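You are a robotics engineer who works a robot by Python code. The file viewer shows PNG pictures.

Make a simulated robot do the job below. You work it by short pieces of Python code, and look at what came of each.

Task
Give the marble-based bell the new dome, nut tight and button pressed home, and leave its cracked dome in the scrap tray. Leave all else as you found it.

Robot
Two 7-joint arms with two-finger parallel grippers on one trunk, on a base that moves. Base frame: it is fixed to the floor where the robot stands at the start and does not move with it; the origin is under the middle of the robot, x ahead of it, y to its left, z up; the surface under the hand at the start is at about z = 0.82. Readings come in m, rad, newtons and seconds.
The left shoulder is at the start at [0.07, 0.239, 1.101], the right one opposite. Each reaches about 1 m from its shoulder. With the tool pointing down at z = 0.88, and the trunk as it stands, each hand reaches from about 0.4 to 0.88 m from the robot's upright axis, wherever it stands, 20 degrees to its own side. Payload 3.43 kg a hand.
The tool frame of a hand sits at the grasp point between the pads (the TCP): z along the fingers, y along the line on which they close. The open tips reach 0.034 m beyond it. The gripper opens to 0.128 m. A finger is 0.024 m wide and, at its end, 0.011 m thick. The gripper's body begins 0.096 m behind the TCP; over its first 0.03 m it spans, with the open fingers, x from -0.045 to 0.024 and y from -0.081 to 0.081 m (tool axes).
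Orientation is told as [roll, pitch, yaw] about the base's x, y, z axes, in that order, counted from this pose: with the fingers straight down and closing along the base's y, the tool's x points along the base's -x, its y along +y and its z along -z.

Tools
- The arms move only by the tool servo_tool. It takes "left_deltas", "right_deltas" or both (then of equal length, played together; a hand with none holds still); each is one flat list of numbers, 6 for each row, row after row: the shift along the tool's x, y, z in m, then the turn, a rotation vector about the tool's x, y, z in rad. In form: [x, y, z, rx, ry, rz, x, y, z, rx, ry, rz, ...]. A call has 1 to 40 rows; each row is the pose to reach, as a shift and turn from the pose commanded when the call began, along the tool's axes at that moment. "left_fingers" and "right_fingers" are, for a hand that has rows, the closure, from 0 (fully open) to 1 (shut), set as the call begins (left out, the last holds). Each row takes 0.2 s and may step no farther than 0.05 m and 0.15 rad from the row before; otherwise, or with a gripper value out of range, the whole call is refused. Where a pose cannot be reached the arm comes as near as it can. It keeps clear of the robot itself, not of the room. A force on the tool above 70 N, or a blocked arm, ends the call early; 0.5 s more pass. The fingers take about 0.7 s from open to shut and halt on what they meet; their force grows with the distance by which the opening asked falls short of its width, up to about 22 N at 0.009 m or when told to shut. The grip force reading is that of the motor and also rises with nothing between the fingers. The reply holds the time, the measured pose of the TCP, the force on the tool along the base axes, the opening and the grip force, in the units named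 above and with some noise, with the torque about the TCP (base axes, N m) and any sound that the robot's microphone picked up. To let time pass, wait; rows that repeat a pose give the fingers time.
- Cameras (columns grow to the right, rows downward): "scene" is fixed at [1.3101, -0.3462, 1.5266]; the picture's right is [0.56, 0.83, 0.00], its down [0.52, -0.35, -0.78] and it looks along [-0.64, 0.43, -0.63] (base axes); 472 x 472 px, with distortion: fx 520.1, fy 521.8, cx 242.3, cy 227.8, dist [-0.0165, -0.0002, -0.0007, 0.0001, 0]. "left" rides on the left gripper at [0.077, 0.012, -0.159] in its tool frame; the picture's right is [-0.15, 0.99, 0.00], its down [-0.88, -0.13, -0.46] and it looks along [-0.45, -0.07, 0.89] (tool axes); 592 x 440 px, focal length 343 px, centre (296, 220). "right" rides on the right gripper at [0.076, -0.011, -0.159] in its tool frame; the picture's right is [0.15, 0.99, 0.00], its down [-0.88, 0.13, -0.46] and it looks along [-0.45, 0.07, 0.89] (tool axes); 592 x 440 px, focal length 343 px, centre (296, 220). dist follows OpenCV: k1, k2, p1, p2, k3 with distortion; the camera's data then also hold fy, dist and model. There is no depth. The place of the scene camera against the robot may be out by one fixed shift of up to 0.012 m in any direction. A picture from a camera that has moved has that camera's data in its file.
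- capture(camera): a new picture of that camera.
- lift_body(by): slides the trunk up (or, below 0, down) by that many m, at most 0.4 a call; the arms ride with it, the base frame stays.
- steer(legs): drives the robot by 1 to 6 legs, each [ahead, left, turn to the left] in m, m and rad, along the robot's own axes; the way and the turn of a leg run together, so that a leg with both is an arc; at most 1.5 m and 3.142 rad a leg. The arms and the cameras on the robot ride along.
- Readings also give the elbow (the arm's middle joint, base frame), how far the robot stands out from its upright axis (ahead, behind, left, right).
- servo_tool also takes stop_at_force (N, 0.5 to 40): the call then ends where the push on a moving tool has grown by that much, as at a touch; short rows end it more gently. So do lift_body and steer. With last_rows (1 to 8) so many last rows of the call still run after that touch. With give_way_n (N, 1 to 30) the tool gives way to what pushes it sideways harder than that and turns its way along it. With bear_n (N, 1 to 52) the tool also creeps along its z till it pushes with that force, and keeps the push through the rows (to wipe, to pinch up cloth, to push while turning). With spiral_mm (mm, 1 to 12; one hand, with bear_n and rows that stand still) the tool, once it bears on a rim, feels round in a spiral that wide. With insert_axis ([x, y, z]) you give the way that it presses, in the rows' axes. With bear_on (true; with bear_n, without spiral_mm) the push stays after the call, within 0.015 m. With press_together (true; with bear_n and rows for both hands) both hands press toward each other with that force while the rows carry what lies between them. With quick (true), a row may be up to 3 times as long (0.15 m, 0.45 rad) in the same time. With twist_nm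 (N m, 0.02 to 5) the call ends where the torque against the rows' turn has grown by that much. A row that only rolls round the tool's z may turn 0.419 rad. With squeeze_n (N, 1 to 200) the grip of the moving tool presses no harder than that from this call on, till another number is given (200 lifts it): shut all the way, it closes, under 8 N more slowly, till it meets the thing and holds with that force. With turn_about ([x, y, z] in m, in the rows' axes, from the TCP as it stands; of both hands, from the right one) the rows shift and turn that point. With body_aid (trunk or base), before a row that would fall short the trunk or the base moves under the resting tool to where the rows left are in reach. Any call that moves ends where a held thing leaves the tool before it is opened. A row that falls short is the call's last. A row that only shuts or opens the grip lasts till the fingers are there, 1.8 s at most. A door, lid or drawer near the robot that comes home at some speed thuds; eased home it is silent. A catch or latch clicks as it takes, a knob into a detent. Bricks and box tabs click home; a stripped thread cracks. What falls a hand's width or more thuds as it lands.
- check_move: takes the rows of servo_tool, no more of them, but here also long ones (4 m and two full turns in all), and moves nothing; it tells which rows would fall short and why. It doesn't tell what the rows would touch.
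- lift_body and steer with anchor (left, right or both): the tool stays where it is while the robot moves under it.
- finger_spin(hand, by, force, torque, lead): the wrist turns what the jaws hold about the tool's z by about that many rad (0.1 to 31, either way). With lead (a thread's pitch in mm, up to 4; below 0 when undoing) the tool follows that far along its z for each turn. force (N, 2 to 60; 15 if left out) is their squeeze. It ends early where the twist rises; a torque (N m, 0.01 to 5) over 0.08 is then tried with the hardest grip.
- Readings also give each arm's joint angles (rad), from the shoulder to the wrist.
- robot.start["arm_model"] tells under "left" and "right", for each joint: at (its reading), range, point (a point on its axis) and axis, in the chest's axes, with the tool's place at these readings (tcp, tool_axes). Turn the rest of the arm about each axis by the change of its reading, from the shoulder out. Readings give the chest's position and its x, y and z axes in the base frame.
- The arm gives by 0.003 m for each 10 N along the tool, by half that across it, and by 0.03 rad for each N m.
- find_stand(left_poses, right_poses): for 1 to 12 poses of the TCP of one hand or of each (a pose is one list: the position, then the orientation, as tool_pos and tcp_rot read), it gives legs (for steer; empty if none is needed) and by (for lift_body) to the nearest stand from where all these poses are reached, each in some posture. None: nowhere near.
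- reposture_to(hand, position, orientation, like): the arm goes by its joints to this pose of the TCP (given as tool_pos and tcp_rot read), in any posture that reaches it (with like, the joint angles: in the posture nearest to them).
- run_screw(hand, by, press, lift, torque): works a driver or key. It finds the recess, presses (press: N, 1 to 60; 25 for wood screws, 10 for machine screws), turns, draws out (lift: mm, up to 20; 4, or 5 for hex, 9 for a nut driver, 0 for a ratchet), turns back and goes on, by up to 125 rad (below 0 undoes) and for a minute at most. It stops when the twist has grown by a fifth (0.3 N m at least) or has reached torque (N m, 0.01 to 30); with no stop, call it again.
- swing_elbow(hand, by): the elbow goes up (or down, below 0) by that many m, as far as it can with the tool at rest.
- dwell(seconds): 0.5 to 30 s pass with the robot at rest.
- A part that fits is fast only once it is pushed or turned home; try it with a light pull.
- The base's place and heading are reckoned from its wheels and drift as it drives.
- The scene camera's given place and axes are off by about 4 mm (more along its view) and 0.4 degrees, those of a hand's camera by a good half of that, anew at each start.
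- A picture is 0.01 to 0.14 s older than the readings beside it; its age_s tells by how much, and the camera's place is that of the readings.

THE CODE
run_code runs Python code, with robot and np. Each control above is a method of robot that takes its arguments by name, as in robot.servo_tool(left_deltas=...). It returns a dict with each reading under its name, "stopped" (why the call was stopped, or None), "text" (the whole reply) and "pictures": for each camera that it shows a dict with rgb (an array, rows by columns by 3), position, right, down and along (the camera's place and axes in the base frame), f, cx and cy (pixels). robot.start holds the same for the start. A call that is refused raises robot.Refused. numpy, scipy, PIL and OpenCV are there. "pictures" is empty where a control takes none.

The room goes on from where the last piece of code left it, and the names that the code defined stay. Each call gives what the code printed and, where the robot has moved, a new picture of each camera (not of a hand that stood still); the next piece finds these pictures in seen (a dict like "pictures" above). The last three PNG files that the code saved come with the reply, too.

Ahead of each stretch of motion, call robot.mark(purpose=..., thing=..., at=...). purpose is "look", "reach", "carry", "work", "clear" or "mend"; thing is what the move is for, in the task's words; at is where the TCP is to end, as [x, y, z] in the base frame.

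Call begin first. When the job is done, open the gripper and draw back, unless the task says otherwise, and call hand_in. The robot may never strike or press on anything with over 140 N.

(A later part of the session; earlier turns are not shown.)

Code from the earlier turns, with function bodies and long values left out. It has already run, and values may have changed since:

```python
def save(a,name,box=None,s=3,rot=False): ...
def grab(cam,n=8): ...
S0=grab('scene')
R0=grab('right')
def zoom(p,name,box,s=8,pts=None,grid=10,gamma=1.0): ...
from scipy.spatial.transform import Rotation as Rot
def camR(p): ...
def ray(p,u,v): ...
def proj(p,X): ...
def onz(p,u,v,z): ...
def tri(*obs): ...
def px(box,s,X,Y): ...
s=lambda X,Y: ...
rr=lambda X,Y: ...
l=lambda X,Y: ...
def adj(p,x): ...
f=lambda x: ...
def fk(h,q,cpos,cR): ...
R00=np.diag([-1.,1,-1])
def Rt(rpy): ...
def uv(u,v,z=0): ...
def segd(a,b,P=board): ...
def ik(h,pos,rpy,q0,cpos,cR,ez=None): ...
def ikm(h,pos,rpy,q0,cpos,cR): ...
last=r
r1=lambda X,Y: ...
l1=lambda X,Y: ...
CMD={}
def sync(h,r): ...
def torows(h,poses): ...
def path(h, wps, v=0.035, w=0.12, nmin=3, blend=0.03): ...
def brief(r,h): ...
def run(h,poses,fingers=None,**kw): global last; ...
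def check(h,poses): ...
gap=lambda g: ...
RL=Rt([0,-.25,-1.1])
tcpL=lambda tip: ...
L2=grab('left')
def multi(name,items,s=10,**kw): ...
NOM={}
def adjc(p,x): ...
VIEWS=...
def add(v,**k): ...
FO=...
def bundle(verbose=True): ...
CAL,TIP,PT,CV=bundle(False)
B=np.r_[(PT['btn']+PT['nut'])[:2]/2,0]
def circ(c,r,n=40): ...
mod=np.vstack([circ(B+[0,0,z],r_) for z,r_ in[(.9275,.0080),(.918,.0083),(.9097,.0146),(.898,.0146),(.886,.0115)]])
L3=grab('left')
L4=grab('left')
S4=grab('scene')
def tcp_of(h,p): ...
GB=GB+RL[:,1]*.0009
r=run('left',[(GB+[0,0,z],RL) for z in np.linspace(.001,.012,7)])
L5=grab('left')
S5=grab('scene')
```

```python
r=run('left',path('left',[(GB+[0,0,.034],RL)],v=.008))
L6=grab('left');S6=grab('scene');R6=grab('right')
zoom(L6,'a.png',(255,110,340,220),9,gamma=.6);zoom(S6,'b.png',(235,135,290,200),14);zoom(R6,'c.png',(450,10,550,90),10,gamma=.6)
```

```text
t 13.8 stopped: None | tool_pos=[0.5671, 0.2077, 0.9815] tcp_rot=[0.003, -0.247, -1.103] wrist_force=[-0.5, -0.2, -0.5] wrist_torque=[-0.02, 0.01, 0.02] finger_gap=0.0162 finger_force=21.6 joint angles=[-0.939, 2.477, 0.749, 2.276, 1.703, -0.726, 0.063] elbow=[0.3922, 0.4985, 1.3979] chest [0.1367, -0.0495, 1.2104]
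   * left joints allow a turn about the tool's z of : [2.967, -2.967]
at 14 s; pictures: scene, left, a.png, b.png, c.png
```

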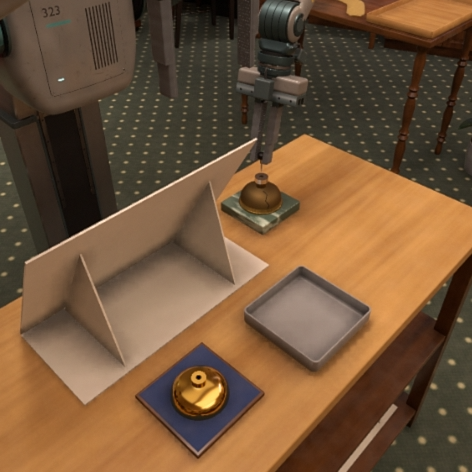

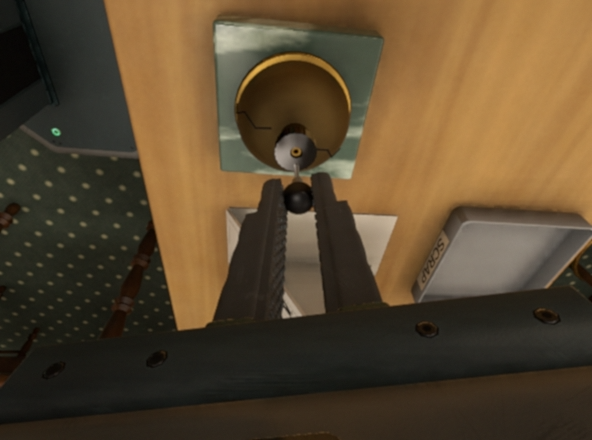

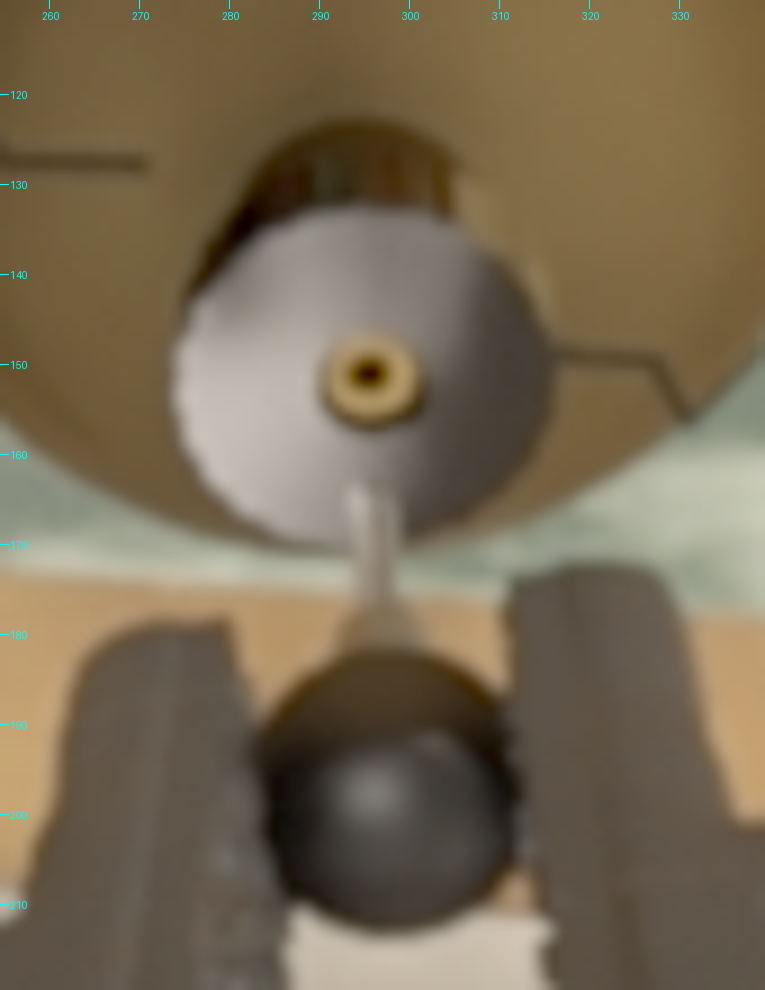

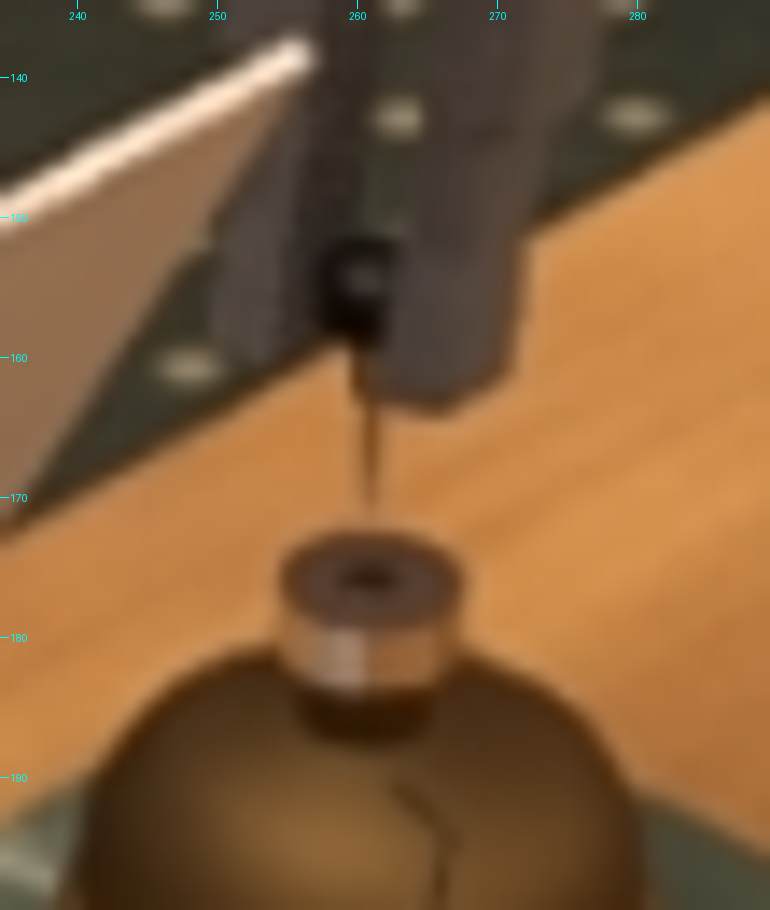

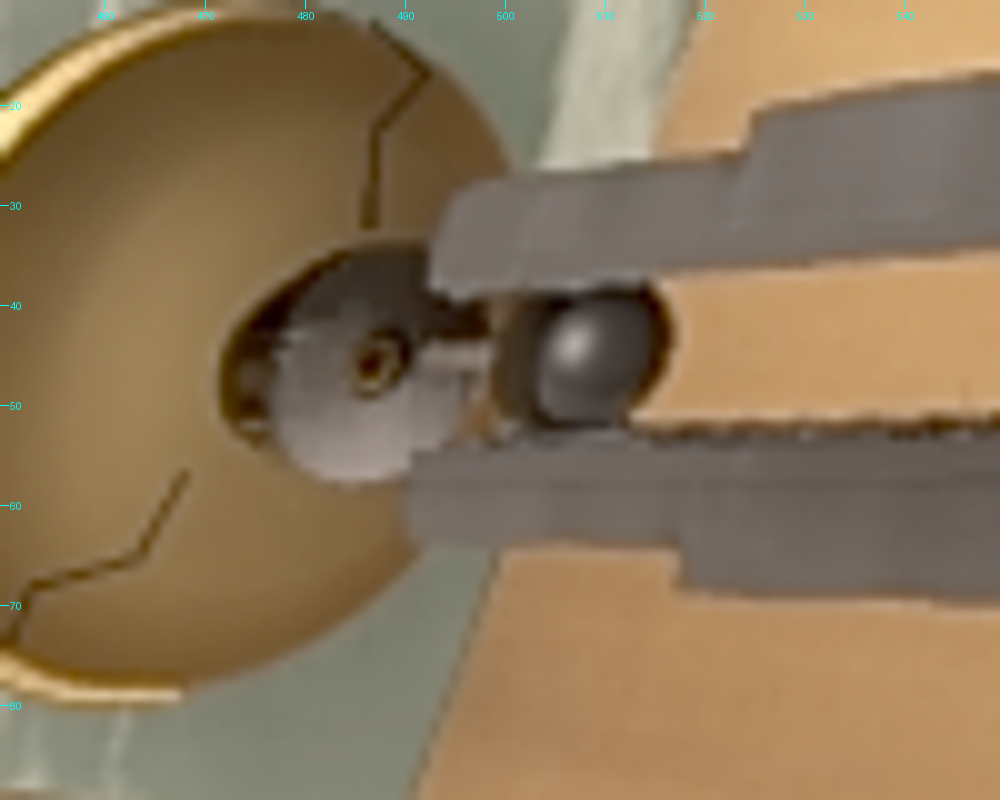

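```python
def run2(pl,pr,fl=None,fr=None,**kw):
    global last
    n=max(len(pl),len(pr));pl=pl+[pl[-1]]*(n-len(pl));pr=pr+[pr[-1]]*(n-len(pr))
    a=dict(left_deltas=torows('left',pl),right_deltas=torows('right',pr))
    c=robot.check_move(**a)['text'];print(n,c)
    if 'every row' not in c: return None
    if fl is not None:a['left_fingers']=float(fl)
    if fr is not None:a['right_fingers']=float(fr)
    r=robot.servo_tool(**a,**kw);last=r
    for h,p in(('left',pl),('right',pr)):
        if r['stopped']: sync(h,r)
        else: CMD[h]=p[-1]
        brief(r,h)
    return r
RR=Rt([0,0,-.3]);PARK=(np.array([.578,.457,.99]),Rt([0,-.55,-.9]))
robot.mark(purpose="reach",thing="nut",at=[float(B[0]),float(B[1]),.93])
pl=path('left',[PARK]);pr=path('right',[(B+[.01,-.005,1.17],RR),(B+[0,0,.962],RR)],blend=.05)
print(np.array([p for p,_ in pr]).round(3))
r=run2(pl,pr,fr=gap(.046))
if r:
    R7=grab('right');L7=grab('left');S7=grab('scene');rR7=r
    zoom(R7,'a.png',(230,100,370,230),8,gamma=.6)
```

```text
[[0.725 0.003 1.263]
 [0.711 0.021 1.254]
 [0.692 0.046 1.242]
 [0.673 0.072 1.23 ]
 [0.654 0.098 1.218]
 [0.635 0.123 1.206]
 [0.616 0.149 1.194]
 [0.598 0.173 1.18 ]
 [0.585 0.189 1.16 ]
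 [0.578 0.198 1.133]
 [0.576 0.2   1.1  ]
 [0.574 0.201 1.066]
 [0.572 0.202 1.031]
 [0.571 0.203 0.997]
 [0.57  0.203 0.974]
 [0.569 0.204 0.962]]
16 every row is in reach
t 18.2 stopped: None | tool_pos=[0.5783, 0.4563, 0.9907] tcp_rot=[0.003, -0.547, -0.903] wrist_force=[-0.2, -0.8, -0.4] wrist_torque=[0.01, 0.02, -0.06] finger_gap=0.0162 finger_force=22.0 joint angles=[-0.834, 1.838, 0.639, 1.934, 2.04, -0.871, -0.757] elbow=[0.1769, 0.6187, 1.2827] chest [0.136, -0.0471, 1.211]
   * left joints allow a turn about the tool's z of : [2.269, -4.363]
   * right joints allow a turn about the tool's z of : [4.189, -2.094]
t 18.2 stopped: None | tool_pos=[0.571, 0.2014, 0.9639] tcp_rot=[-0.002, -0.001, -0.305] wrist_force=[-1.0, -0.3, -0.9] wrist_torque=[0.0, -0.03, 0.01] finger_gap=0.0462 finger_force=0.2 joint angles=[1.768, -0.082, -1.813, 1.667, -1.396, 1.299, -0.929] elbow=[0.6438, -0.1219, 1.2871] chest [0.136, -0.0471, 1.211]
   * left joints allow a turn about the tool's z of : [2.269, -4.363]
   * right joints allow a turn about the tool's z of : [4.189, -2.094]
at 18 s; pictures: scene, right, left, a.png
```

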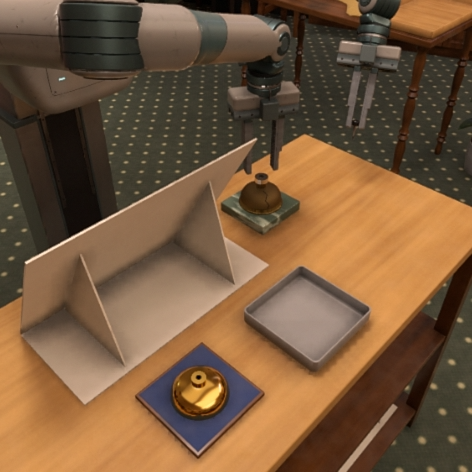

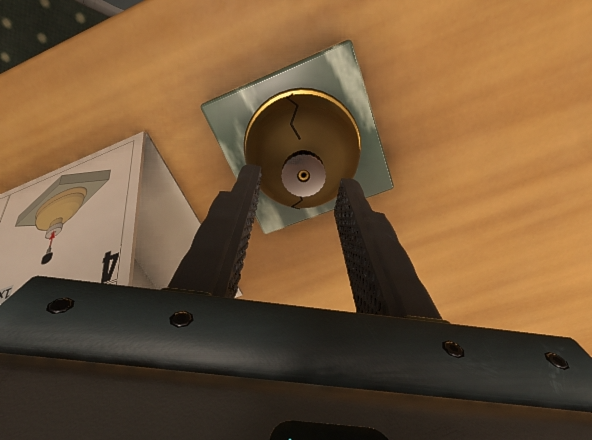

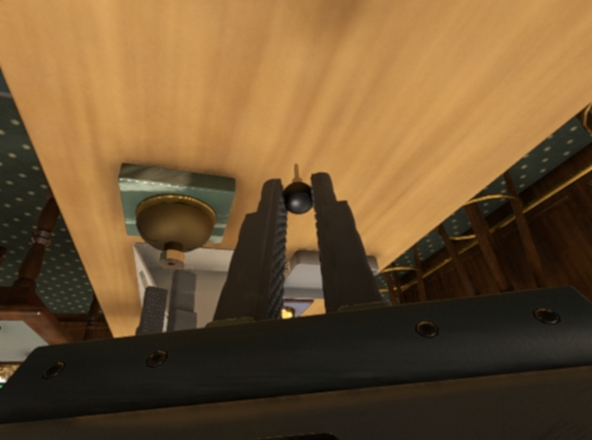

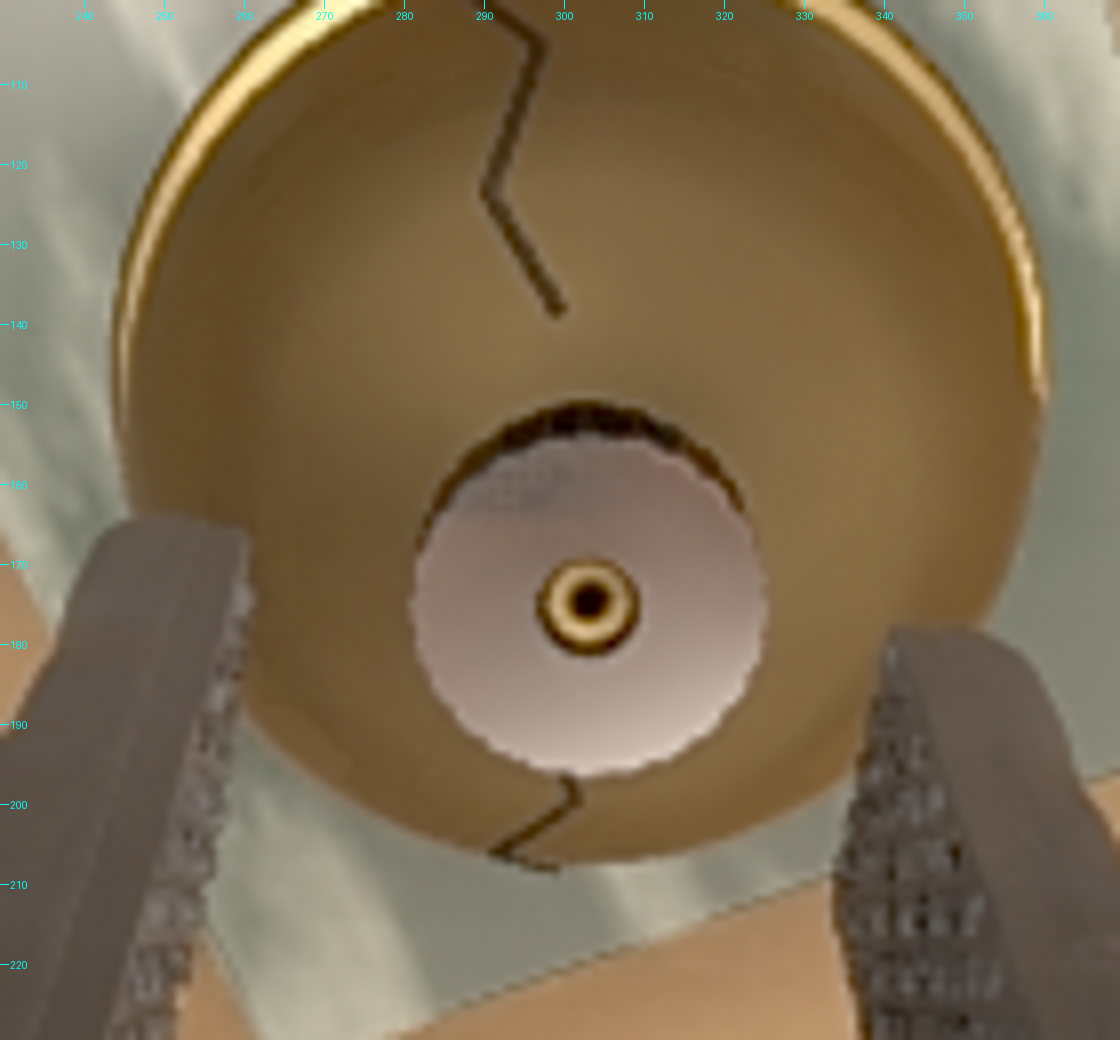

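```python
r7=lambda X,Y:px((230,100),8,X,Y)
VIEWS['R7']=('right',R7,1)
add('R7',A1=r7(560,317),A2=r7(488,193),A3=r7(540,42),B2=r7(578,797),B3=r7(495,853),nut=r7(589,607),nr=(200.3,104.3),nl=(351,38.8),fl=(394,189),fr=(264.5,235))
FO+= [('right',1,-.0231,r7(250,530)),('right',1,.0231,r7(888,625)),('right',-1,.0231,r7(833,905))]
CAL,TIP,PT,CV=bundle()
print(tcp_of('right',R7)[0],CMD['right'][0])
q=grab('right',2);print(q['position'],R7['position'])
zoom(L7,'a.png',(110,150,245,340),6,gamma=.6)
zoom(S7,'b.png',(230,140,295,200),14)
```

```text
{'left': array([-0.0016, -0.0003,  0.    ,  0.0057,  0.0003,  0.0036]), 'right': array([-0.0014,  0.0013, -0.0003,  0.0089,  0.0006, -0.0015]), 'scene': array([ 0.0075, -0.0003,  0.0045, -0.0048, -0.0028, -0.0062])} odo [ 0.0014 -0.0006 -0.001 ] tip [0.0312 0.0114] rms 0.5830082079530545
A1 [0.5508 0.2047 0.8845]
A2 [0.5401 0.2002 0.8816]
A3 [0.5296 0.2061 0.8738]
B1 [0.5855 0.1975 0.8852]
B2 [0.5975 0.1989 0.8815]
B3 [0.6051 0.1899 0.8737]
btn [0.5687 0.2043 0.9284]
fl [0.615  0.2777 0.8429]
fr [0.6434 0.1578 0.843 ]
m1 [ 0.8487 -0.2248  0.8258]
m2 [ 0.8158 -0.0889  0.8251]
m3 [ 0.9524 -0.0575  0.8254]
nl [0.4953 0.2503 0.8429]
nr [0.5225 0.1309 0.8428]
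nut [0.5685 0.2043 0.9098]
sfl [0.7236 0.1166 0.8222]
snl [0.5373 0.0719 0.8262]
st [0.6845 0.1067 1.0863]
[(('R7', 'fl'), array([-0.2, -2. ]))]
[-0.   0.2  0.1 -0.  -0.5  0.1 -0.5  1.4  1.7 -0.6 -2.3 -0.8  0.8  0.2 -0.7  0.9  0.1 -0.3  0.3 -0.3  0.4 -0.5  1.8  0.8 -0.3 -0.2 -1.4 -0.6  0.8
 -1.2 -0.2 -0.5  0.1  0.1  0.7 -0.5]
[0.5695 0.2022 0.9618] [0.5691 0.2037 0.962 ]
[0.4943 0.2146 1.1208] [0.4943 0.2146 1.1208]
at 18 s; pictures: a.png, b.png
```

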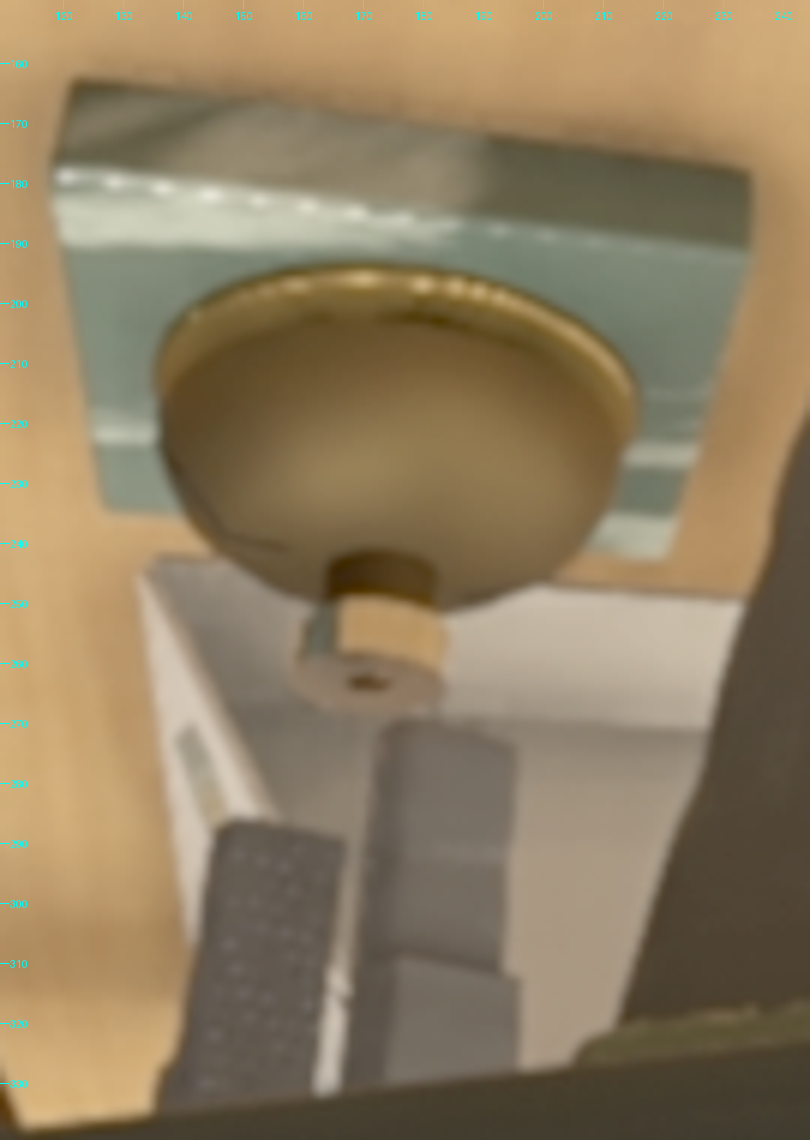

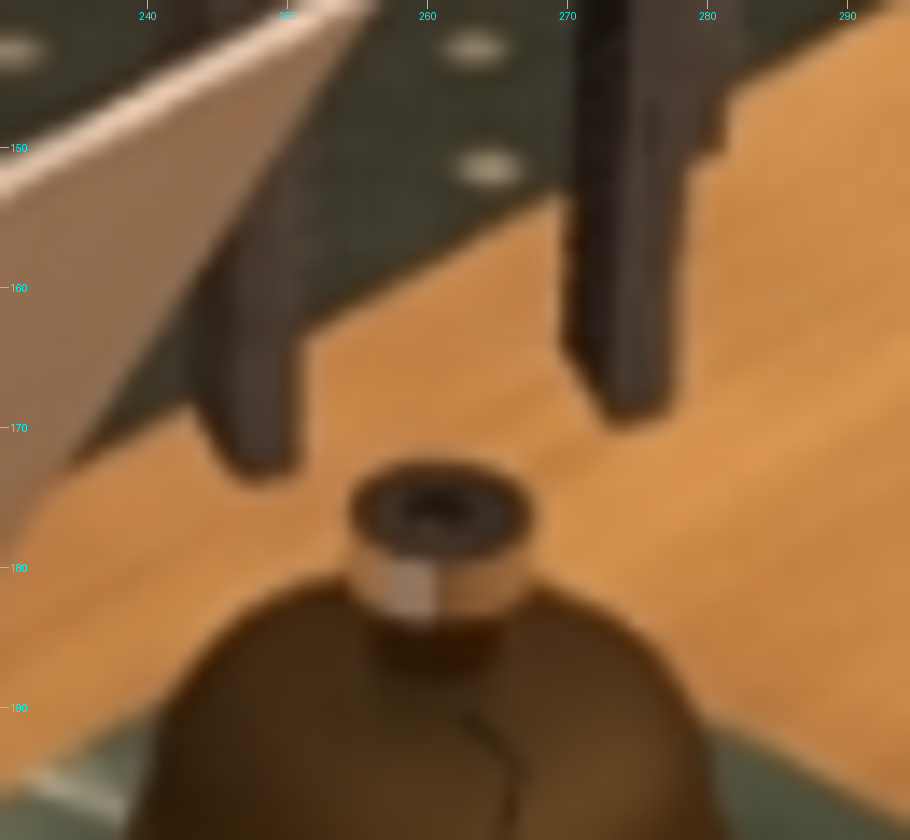

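```python
BR=np.array([.5685,.2043,0])
r=run('right',path('right',[(BR+[0,0,.9325],RR)],v=.012))
R8=grab('right');L8=grab('left');S8=grab('scene')
NR=adjc(NOM['right'],CAL['right']);NL=adjc(NOM['left'],CAL['left'])
print(tcp_of('right',R8)[0],proj(NR,[0,0,.9325-.9098]))
zoom(R8,'a.png',(245,160,355,240),10,gamma=.6,pts=proj(NR,np.vstack([circ([0,0,.0227],.0146),[[0,0,.0227]]])))
multi('b.png',[(L8,(135,225,210,300)),(S8,(230,140,295,215))],s=10,gamma=.6)
```

```text
t 19.6 stopped: None | tool_pos=[0.5704, 0.2024, 0.934] tcp_rot=[-0.002, -0.001, -0.305] wrist_force=[-0.7, -0.3, 0.5] wrist_torque=[-0.03, -0.02, -0.01] finger_gap=0.0462 finger_force=0.1 joint angles=[1.726, -0.093, -1.847, 1.658, -1.438, 1.271, -0.92] elbow=[0.6437, -0.1122, 1.2655] chest [0.136, -0.047, 1.211]
   * right joints allow a turn about the tool's z of : [4.189, -2.094]
[0.5705 0.2034 0.9321] [[298.5042 195.445 ]]
at 20 s; pictures: scene, right, a.png, b.png
```

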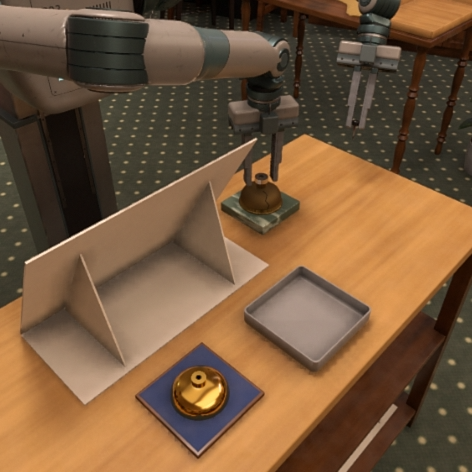

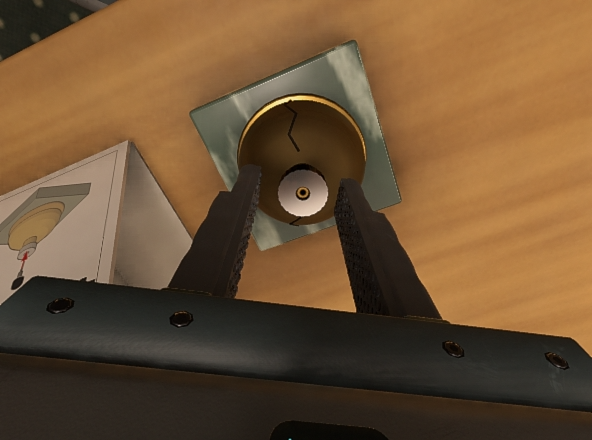

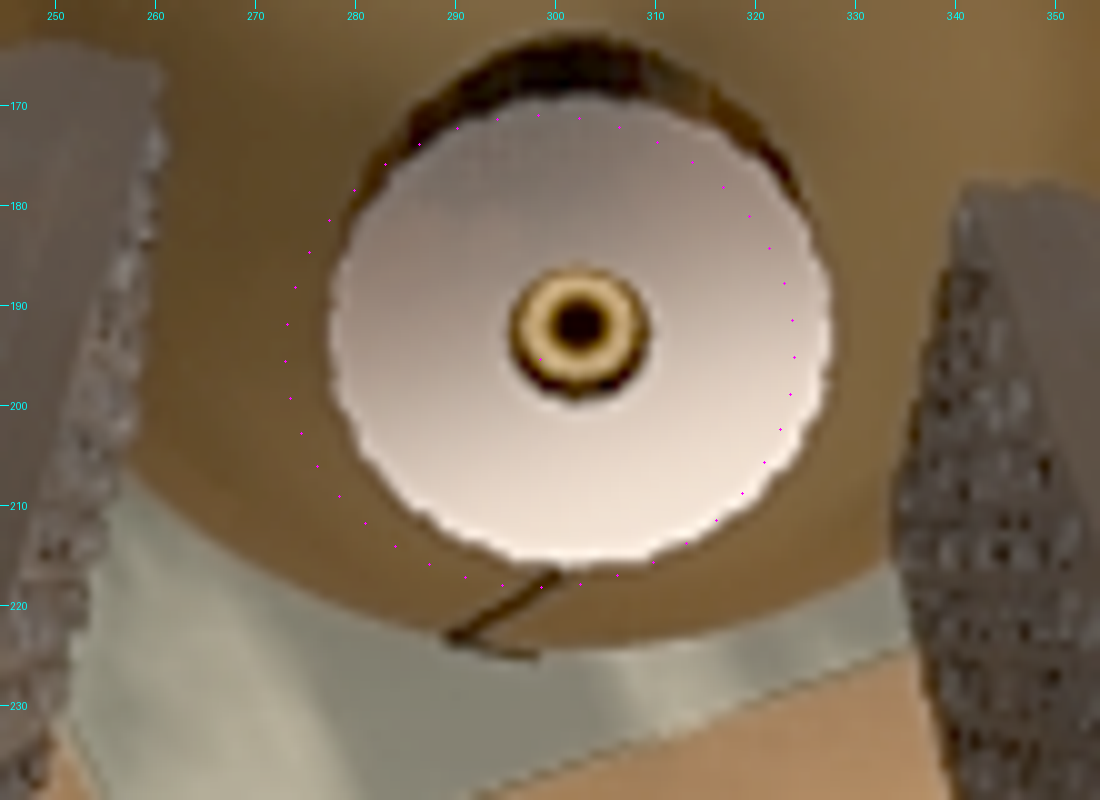

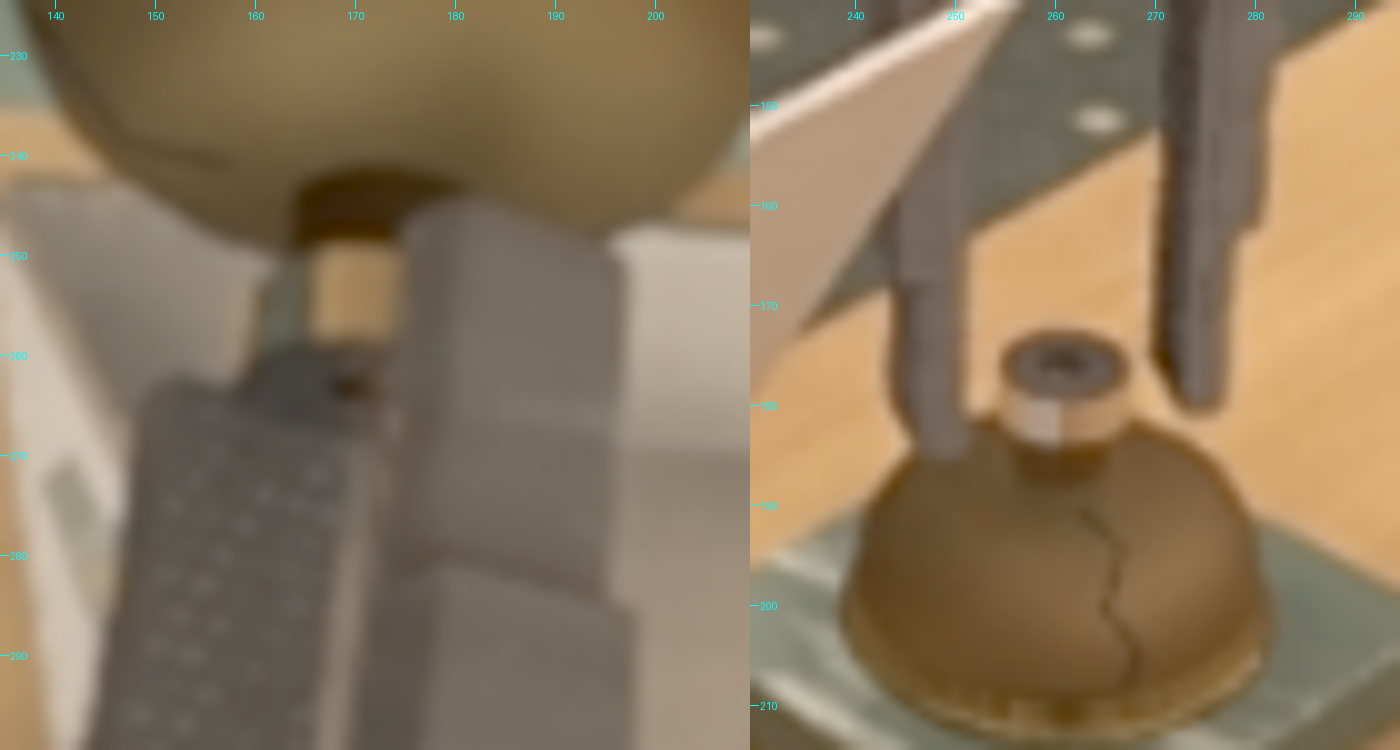

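```python
off=onz(NR,302.3,193.3,.0235);print(off)
CMD['right']=(np.array([.5703,.2027,.933]),Rt([-.002,-.001,-.305]))
GN=CMD['right'][0]+CMD['right'][1]@[off[0]*.85,off[1],.0012];print(GN)
robot.mark(purpose="work",thing="nut",at=[float(x) for x in GN])
r=run('right',[(GN,RR)],fingers=gap(.037))
R9=grab('right')
r=robot.finger_spin(hand='right',by=-3.0,force=20,torque=0.5,lead=-1.25);last=r;print(r['text'])
R10=grab('right');L10=grab('left');S10=grab('scene')
zoom(R9,'a.png',(245,160,355,240),8,gamma=.6,pts=proj(NR,np.vstack([circ([0,0,.0222],.0146),[[0,0,.0222]]])))
multi('b.png',[(L8,(110,150,245,300)),(L10,(110,150,245,300))],s=6,gamma=.6)
```

```text
[0.0013 0.002  0.0235]
[0.5698 0.205  0.9318]
t 20.3 stopped: None | tool_pos=[0.5698, 0.2041, 0.9321] tcp_rot=[0.005, 0.0, -0.294] wrist_force=[-0.7, -0.3, -0.6] wrist_torque=[-0.02, -0.01, -0.02] finger_gap=0.0376 finger_force=0.1 joint angles=[1.724, -0.096, -1.848, 1.66, -1.447, 1.265, -0.922] elbow=[0.6481, -0.1142, 1.2682] chest [0.1359, -0.047, 1.2109]
   * right joints allow a turn about the tool's z of : [4.189, -1.92]
t: 30.0
left_tool_pos: [0.5781, 0.4562, 0.9909]
left_tcp_rot: [0.003, -0.547, -0.903]
left_wrist_force: [-0.3, 0.4, -0.5]
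left_mean force: [0.27, 0.39, -0.04]
left_wrist_torque: [0.01, 0.03, 0.0]
left_finger_gap: 0.0162
left_finger_force: 22.6
left_joint angles: [-0.834, 1.836, 0.639, 1.934, 2.039, -0.871, -0.757]
left_elbow: [0.1769, 0.6187, 1.2827]
right_tool_pos: [0.5682, 0.2041, 0.9341]
right_tcp_rot: [0.004, 0.007, 0.61]
right_wrist_force: [0.9, -0.7, 0.9]
right_mean force: [0.21, 0.13, -1.26]
right_wrist_torque: [0.0, -0.02, 0.01]
right_finger_gap: 0.0442
right_finger_force: 0.2
right_joint angles: [1.655, -0.077, -1.766, 1.656, -1.501, 1.358, -1.826]
right_elbow: [0.6514, -0.1201, 1.2367]
trunk travel left (down, up): [-0.691, 0.249]
robot x, y, heading: [0.133, -0.051, 0.209]
stands out: [0.587, 0.299, 0.731, 0.301]
chest position: [0.1358, -0.0471, 1.2111]
chest axes: [[0.9781, 0.208, -0.0035], [-0.208, 0.9781, -0.0024], [0.0029, 0.0031, 1.0]]
fingers rolled: -3.002
strokes: 3
at 30 s; pictures: scene, right, a.png, b.png
```

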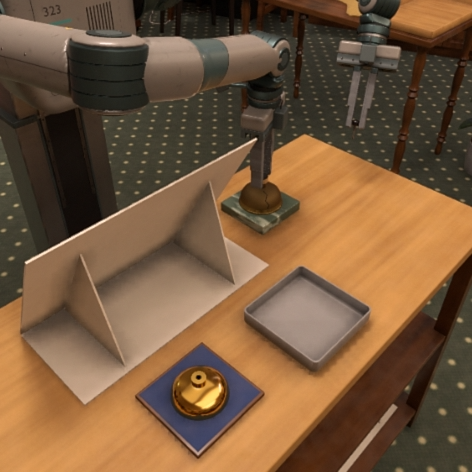

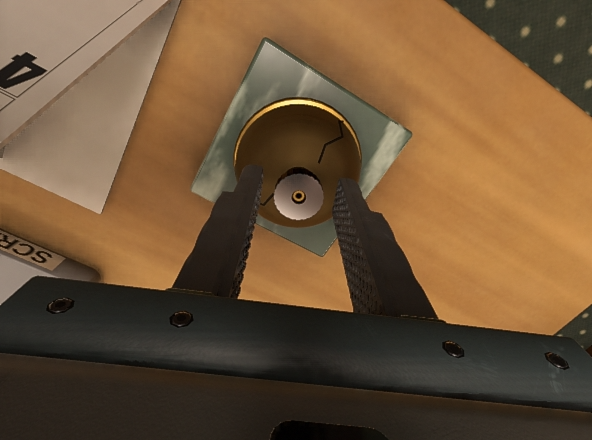

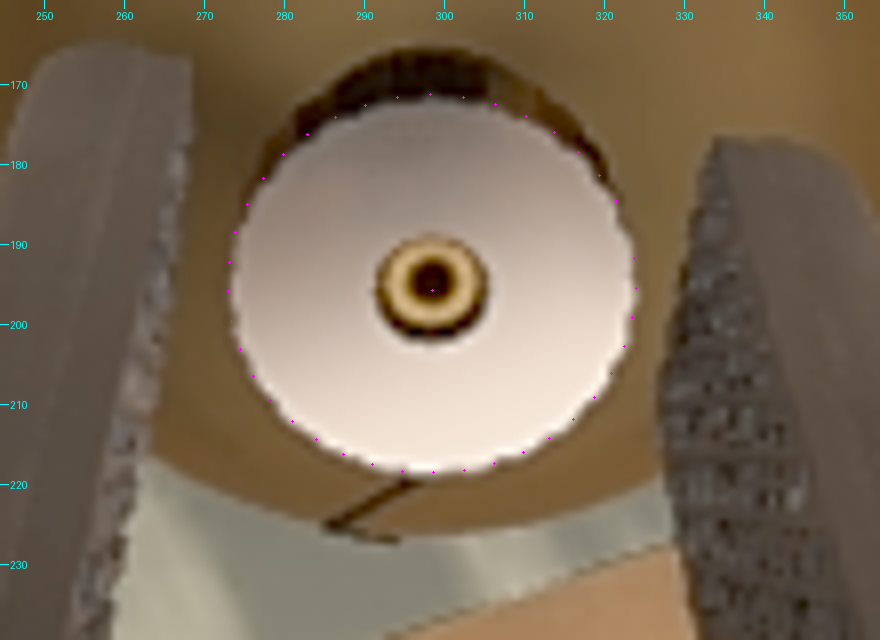

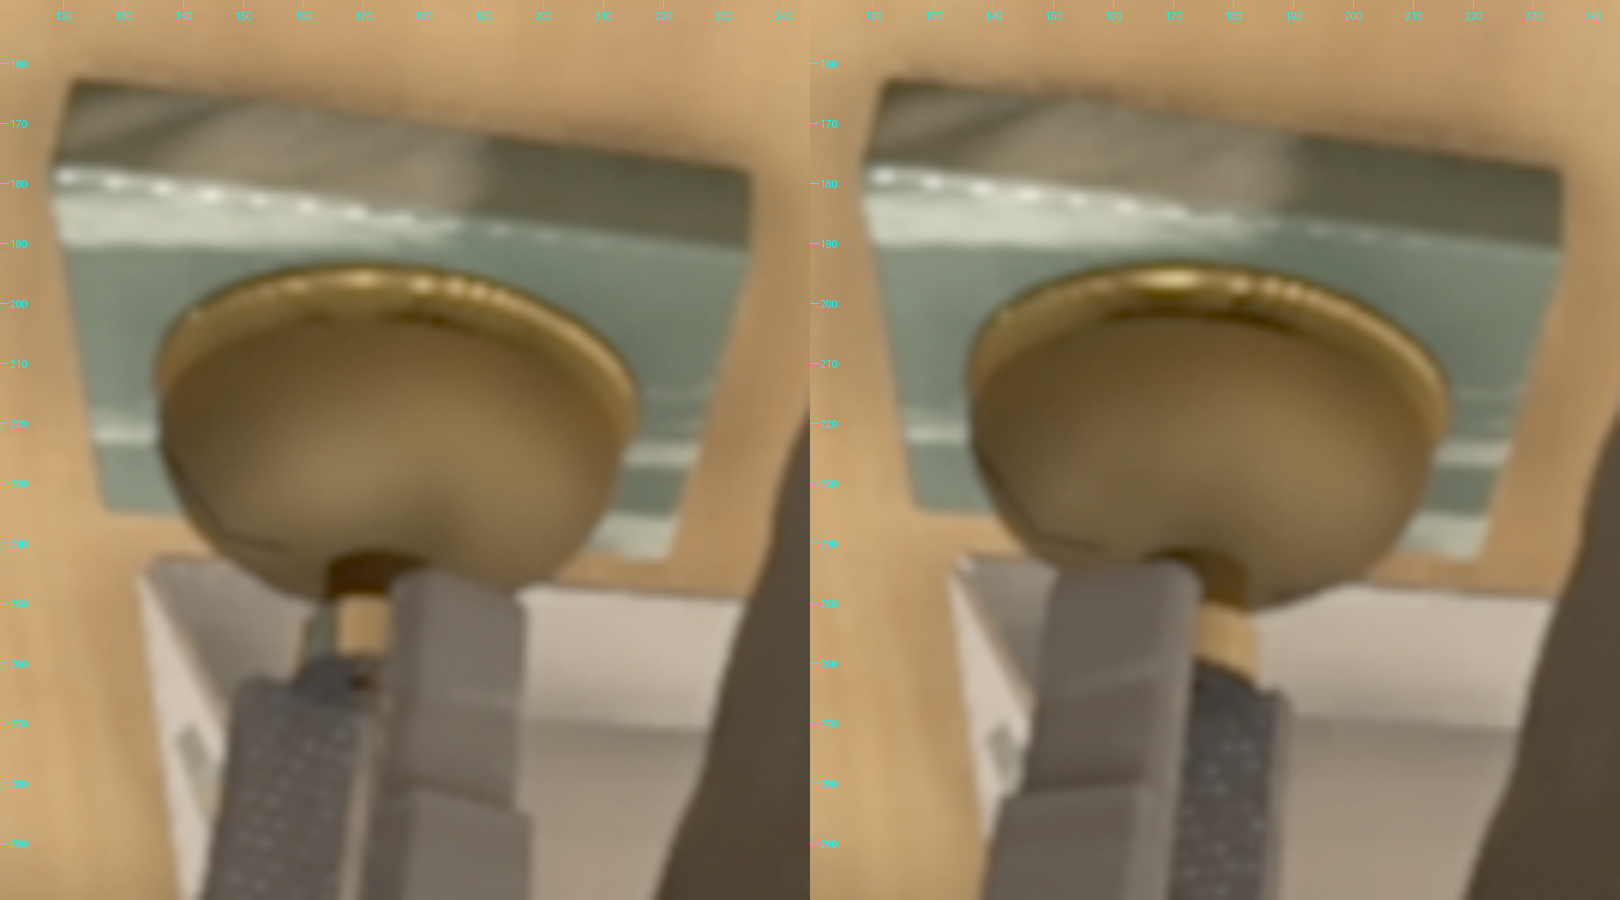

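```python
multi('a.png',[(R9,(268,160,330,230)),(R10,(268,160,330,230))],s=12,gamma=.7)
print(tcp_of('right',R9)[0],tcp_of('right',R10)[0])
```

```text
[0.5693 0.2059 0.9323] [0.5688 0.2046 0.9339]
at 30 s; pictures: a.png
```

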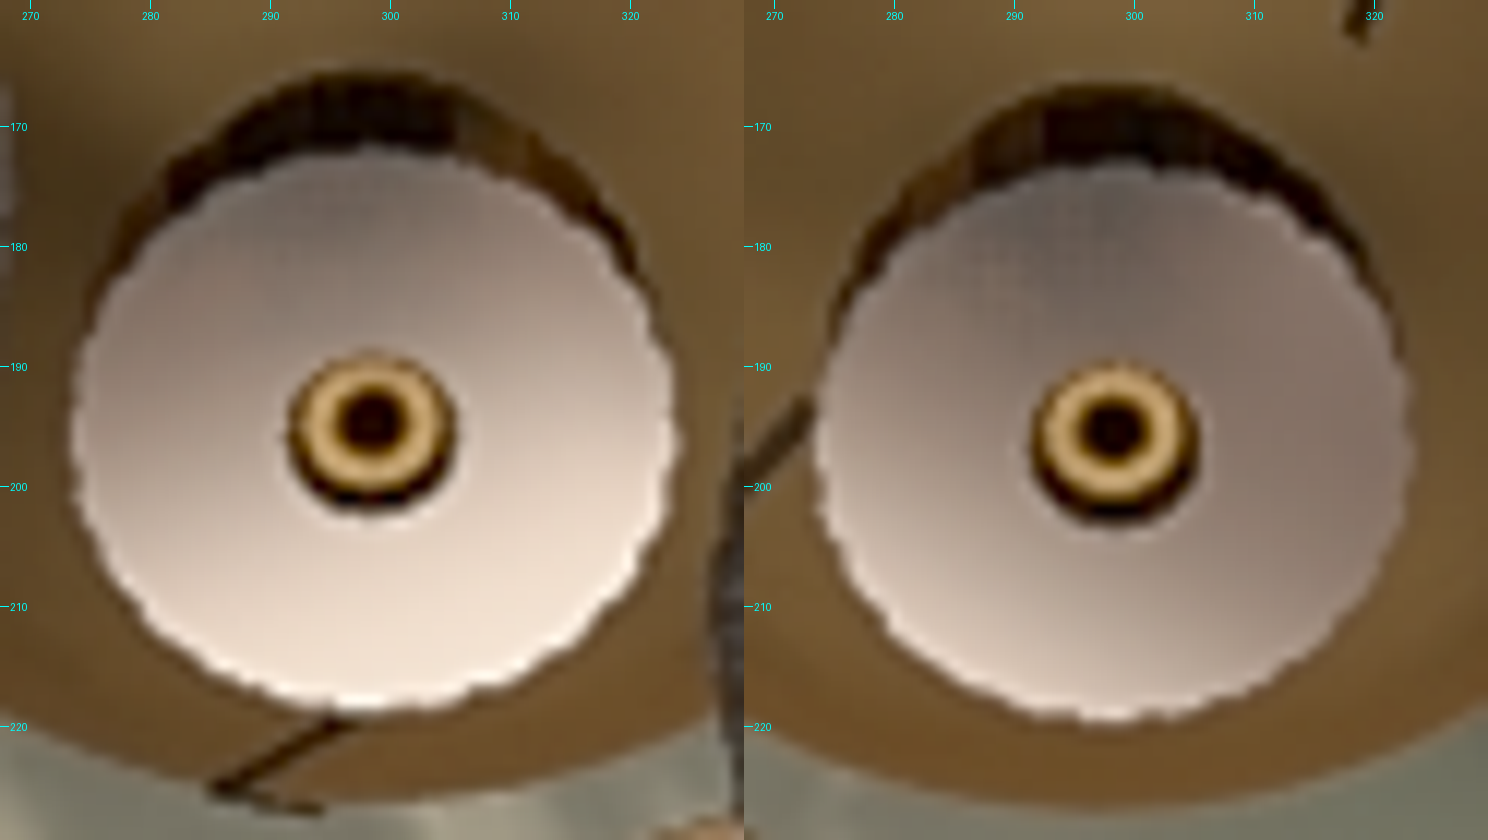

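```python
sync('right',last);CMD['right']=(np.array([.5686,.2044,.934]),CMD['right'][1])
p0,Rm0=CMD['right']
r=run('right',[(p0+[0,0,-.0012*a],Rm0@Rot.from_rotvec([0,0,1.04*a]).as_matrix()) for a in np.linspace(1/7,1,7)])
r=robot.finger_spin(hand='right',by=-9.4,force=15,lead=-1.25);last=r;brief(r,'right')
R11=grab('right');L11=grab('left');S11=grab('scene')
multi('a.png',[(R9,(268,160,330,230)),(R11,(268,160,330,230))],s=12,gamma=.7)
multi('b.png',[(L10,(135,225,210,300)),(L11,(135,225,210,300))],s=10,gamma=.6)
print(tcp_of('right',R11)[0])
```

```text
t 32.0 stopped: None | tool_pos=[0.5703, 0.2043, 0.9331] tcp_rot=[0.001, 0.004, -0.426] wrist_force=[0.1, 0.3, 0.2] wrist_torque=[0.03, 0.0, -0.03] finger_gap=0.0442 finger_force=0.1 joint angles=[1.667, -0.079, -1.784, 1.656, -1.492, 1.337, -0.791] elbow=[0.6504, -0.1225, 1.2448] chest [0.136, -0.047, 1.2109]
   * right joints allow a turn about the tool's z of : [3.84, -2.094]
t 57.2 stopped: None | tool_pos=[0.5702, 0.205, 0.9368] tcp_rot=[-0.008, 0.011, -0.446] wrist_force=[-0.7, -1.0, 0.2] wrist_torque=[0.02, -0.02, 0.0] finger_gap=0.0442 finger_force=0.0 joint angles=[1.578, -0.068, -1.676, 1.642, -1.56, 1.461, -0.777] elbow=[0.6557, -0.1222, 1.2086] chest [0.1358, -0.0471, 1.2111]
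   * left_mean force : [0.03, 0.12, 0.44]
   * right_mean force : [-0.32, -0.23, -2.41]
   * fingers rolled : -9.407
   * strokes : 5
[0.5704 0.2053 0.9362]
at 57 s; pictures: scene, right, a.png, b.png
```

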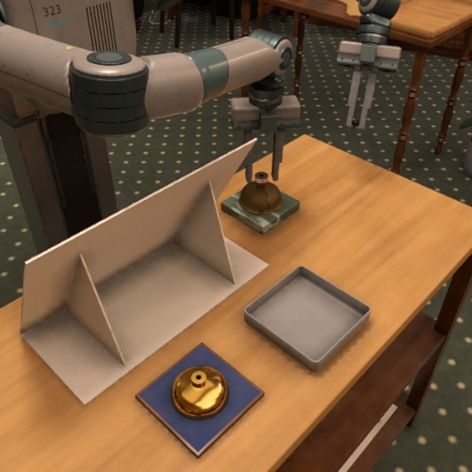

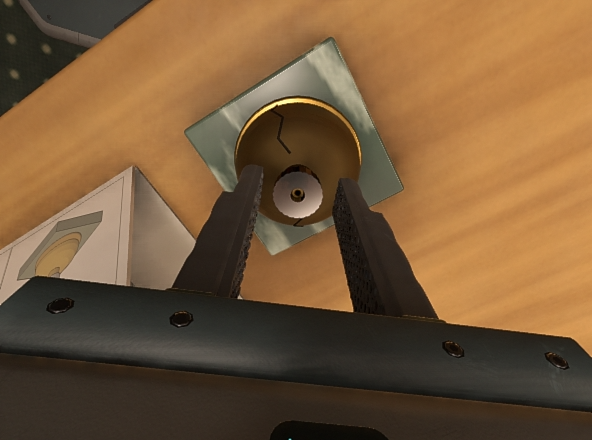

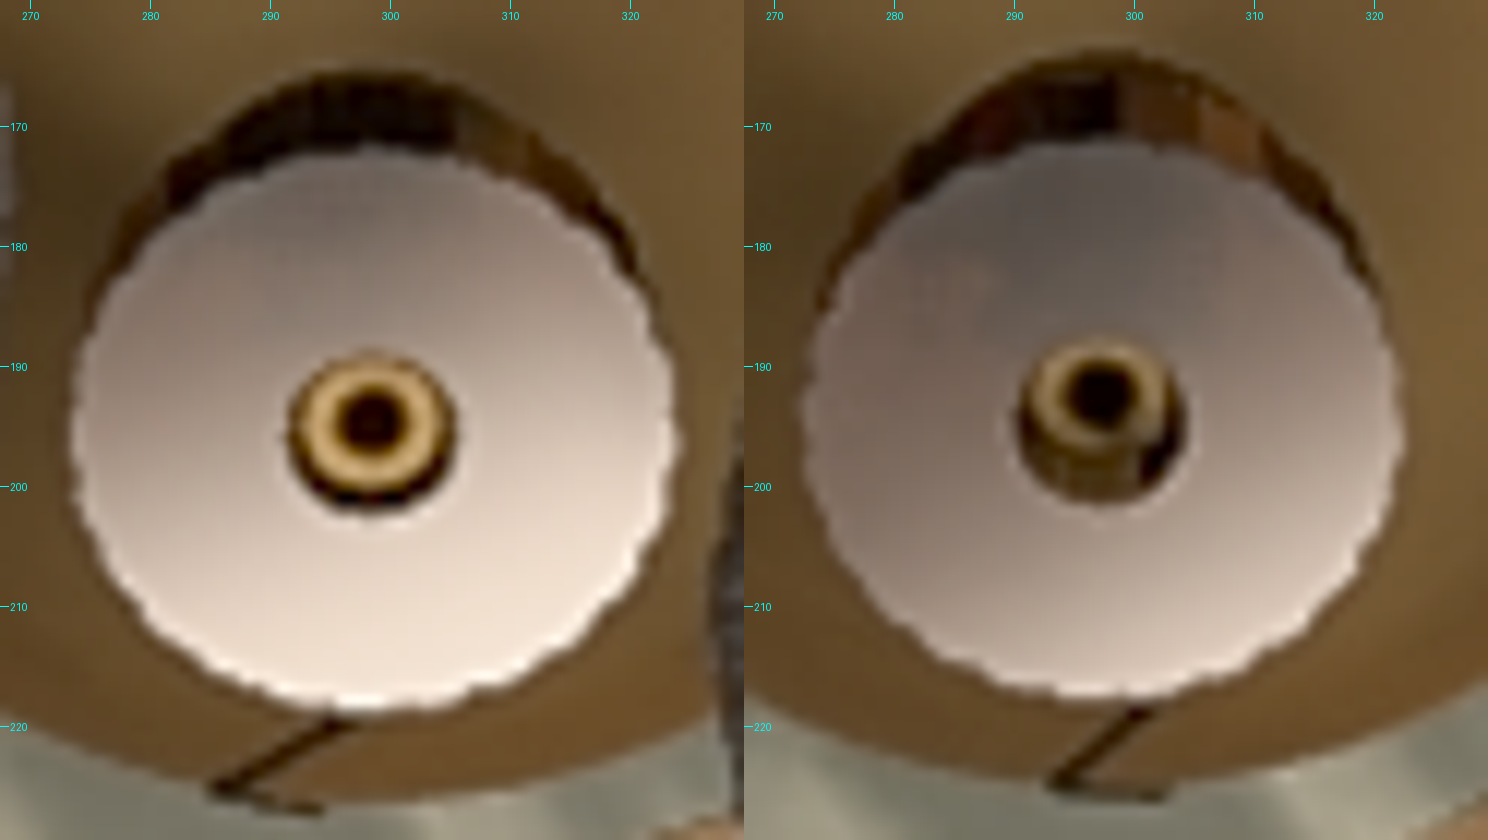

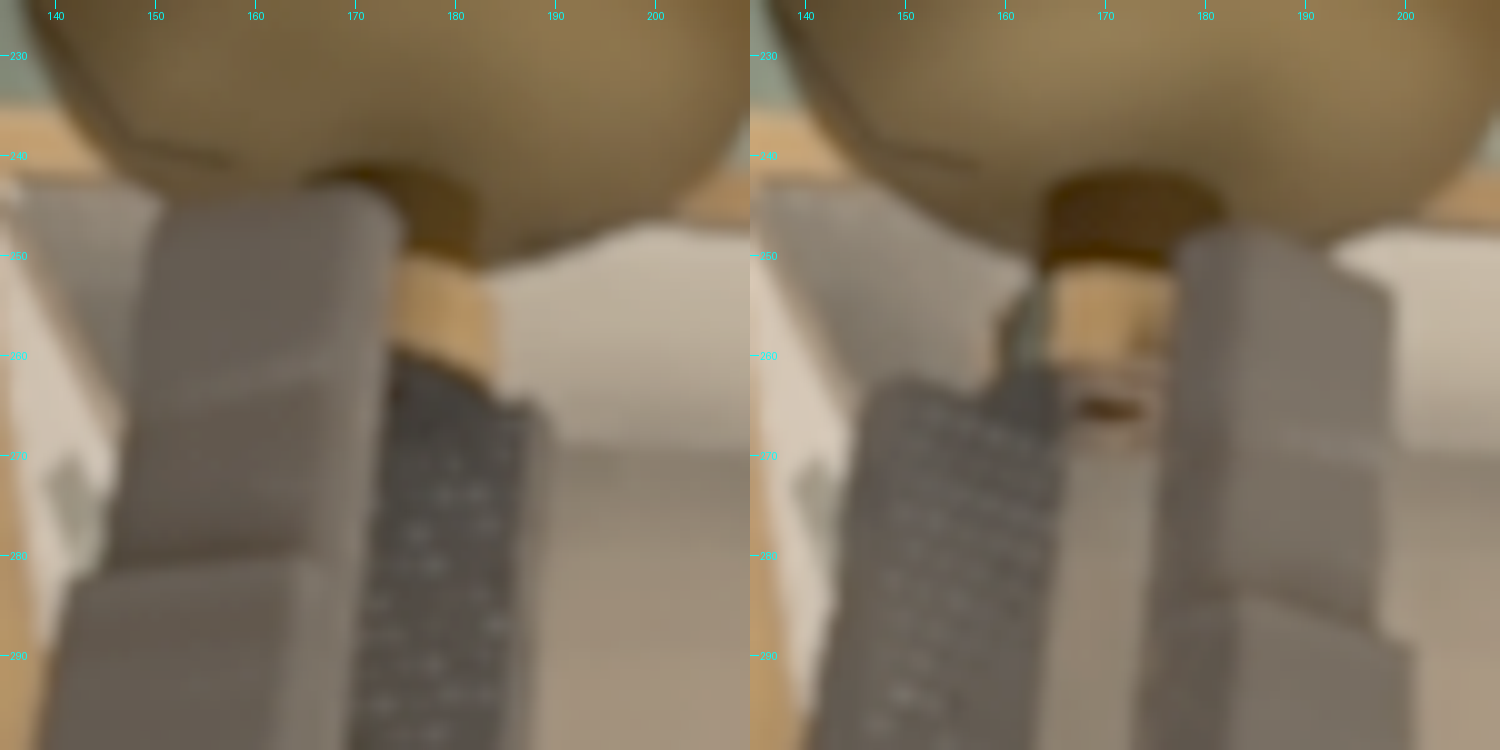

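```python
r=robot.swing_elbow(hand='right',by=0.09);brief(r,'right')
r=robot.finger_spin(hand='right',by=-18.8,force=15,lead=-1.1);last=r;brief(r,'right')
R12=grab('right');L12=grab('left');S12=grab('scene')
multi('a.png',[(R9,(268,160,330,230)),(R12,(268,160,330,230))],s=12,gamma=.7)
multi('b.png',[(L11,(135,225,210,300)),(L12,(135,225,210,300))],s=10,gamma=.6)
print(tcp_of('right',R12)[0])
```

```text
t 58.4 stopped: None | tool_pos=[0.5698, 0.2049, 0.9368] tcp_rot=[-0.008, 0.011, -0.446] wrist_force=[0.4, -0.4, 0.1] wrist_torque=[0.01, 0.0, 0.03] finger_gap=0.0442 finger_force=0.1 joint angles=[1.82, -0.127, -1.946, 1.644, -1.321, 1.155, -0.817] elbow=[0.633, -0.1031, 1.3012] chest [0.1355, -0.0468, 1.2106]
t 93.8 stopped: it has come off its thread and is still held | tool_pos=[0.57, 0.2055, 0.944] tcp_rot=[0.008, 0.018, 1.302] wrist_force=[-0.4, -0.4, 0.3] wrist_torque=[0.04, 0.02, 0.02] finger_gap=0.0273 finger_force=12.9 joint angles=[1.592, -0.073, -1.67, 1.637, -1.543, 1.478, -2.525] elbow=[0.6502, -0.122, 1.2153] chest [0.136, -0.047, 1.2106]
   * fingers rolled : -14.312
   * strokes : 6
[0.57   0.2055 0.9439]
at 94 s; pictures: scene, right, a.png, b.png
```

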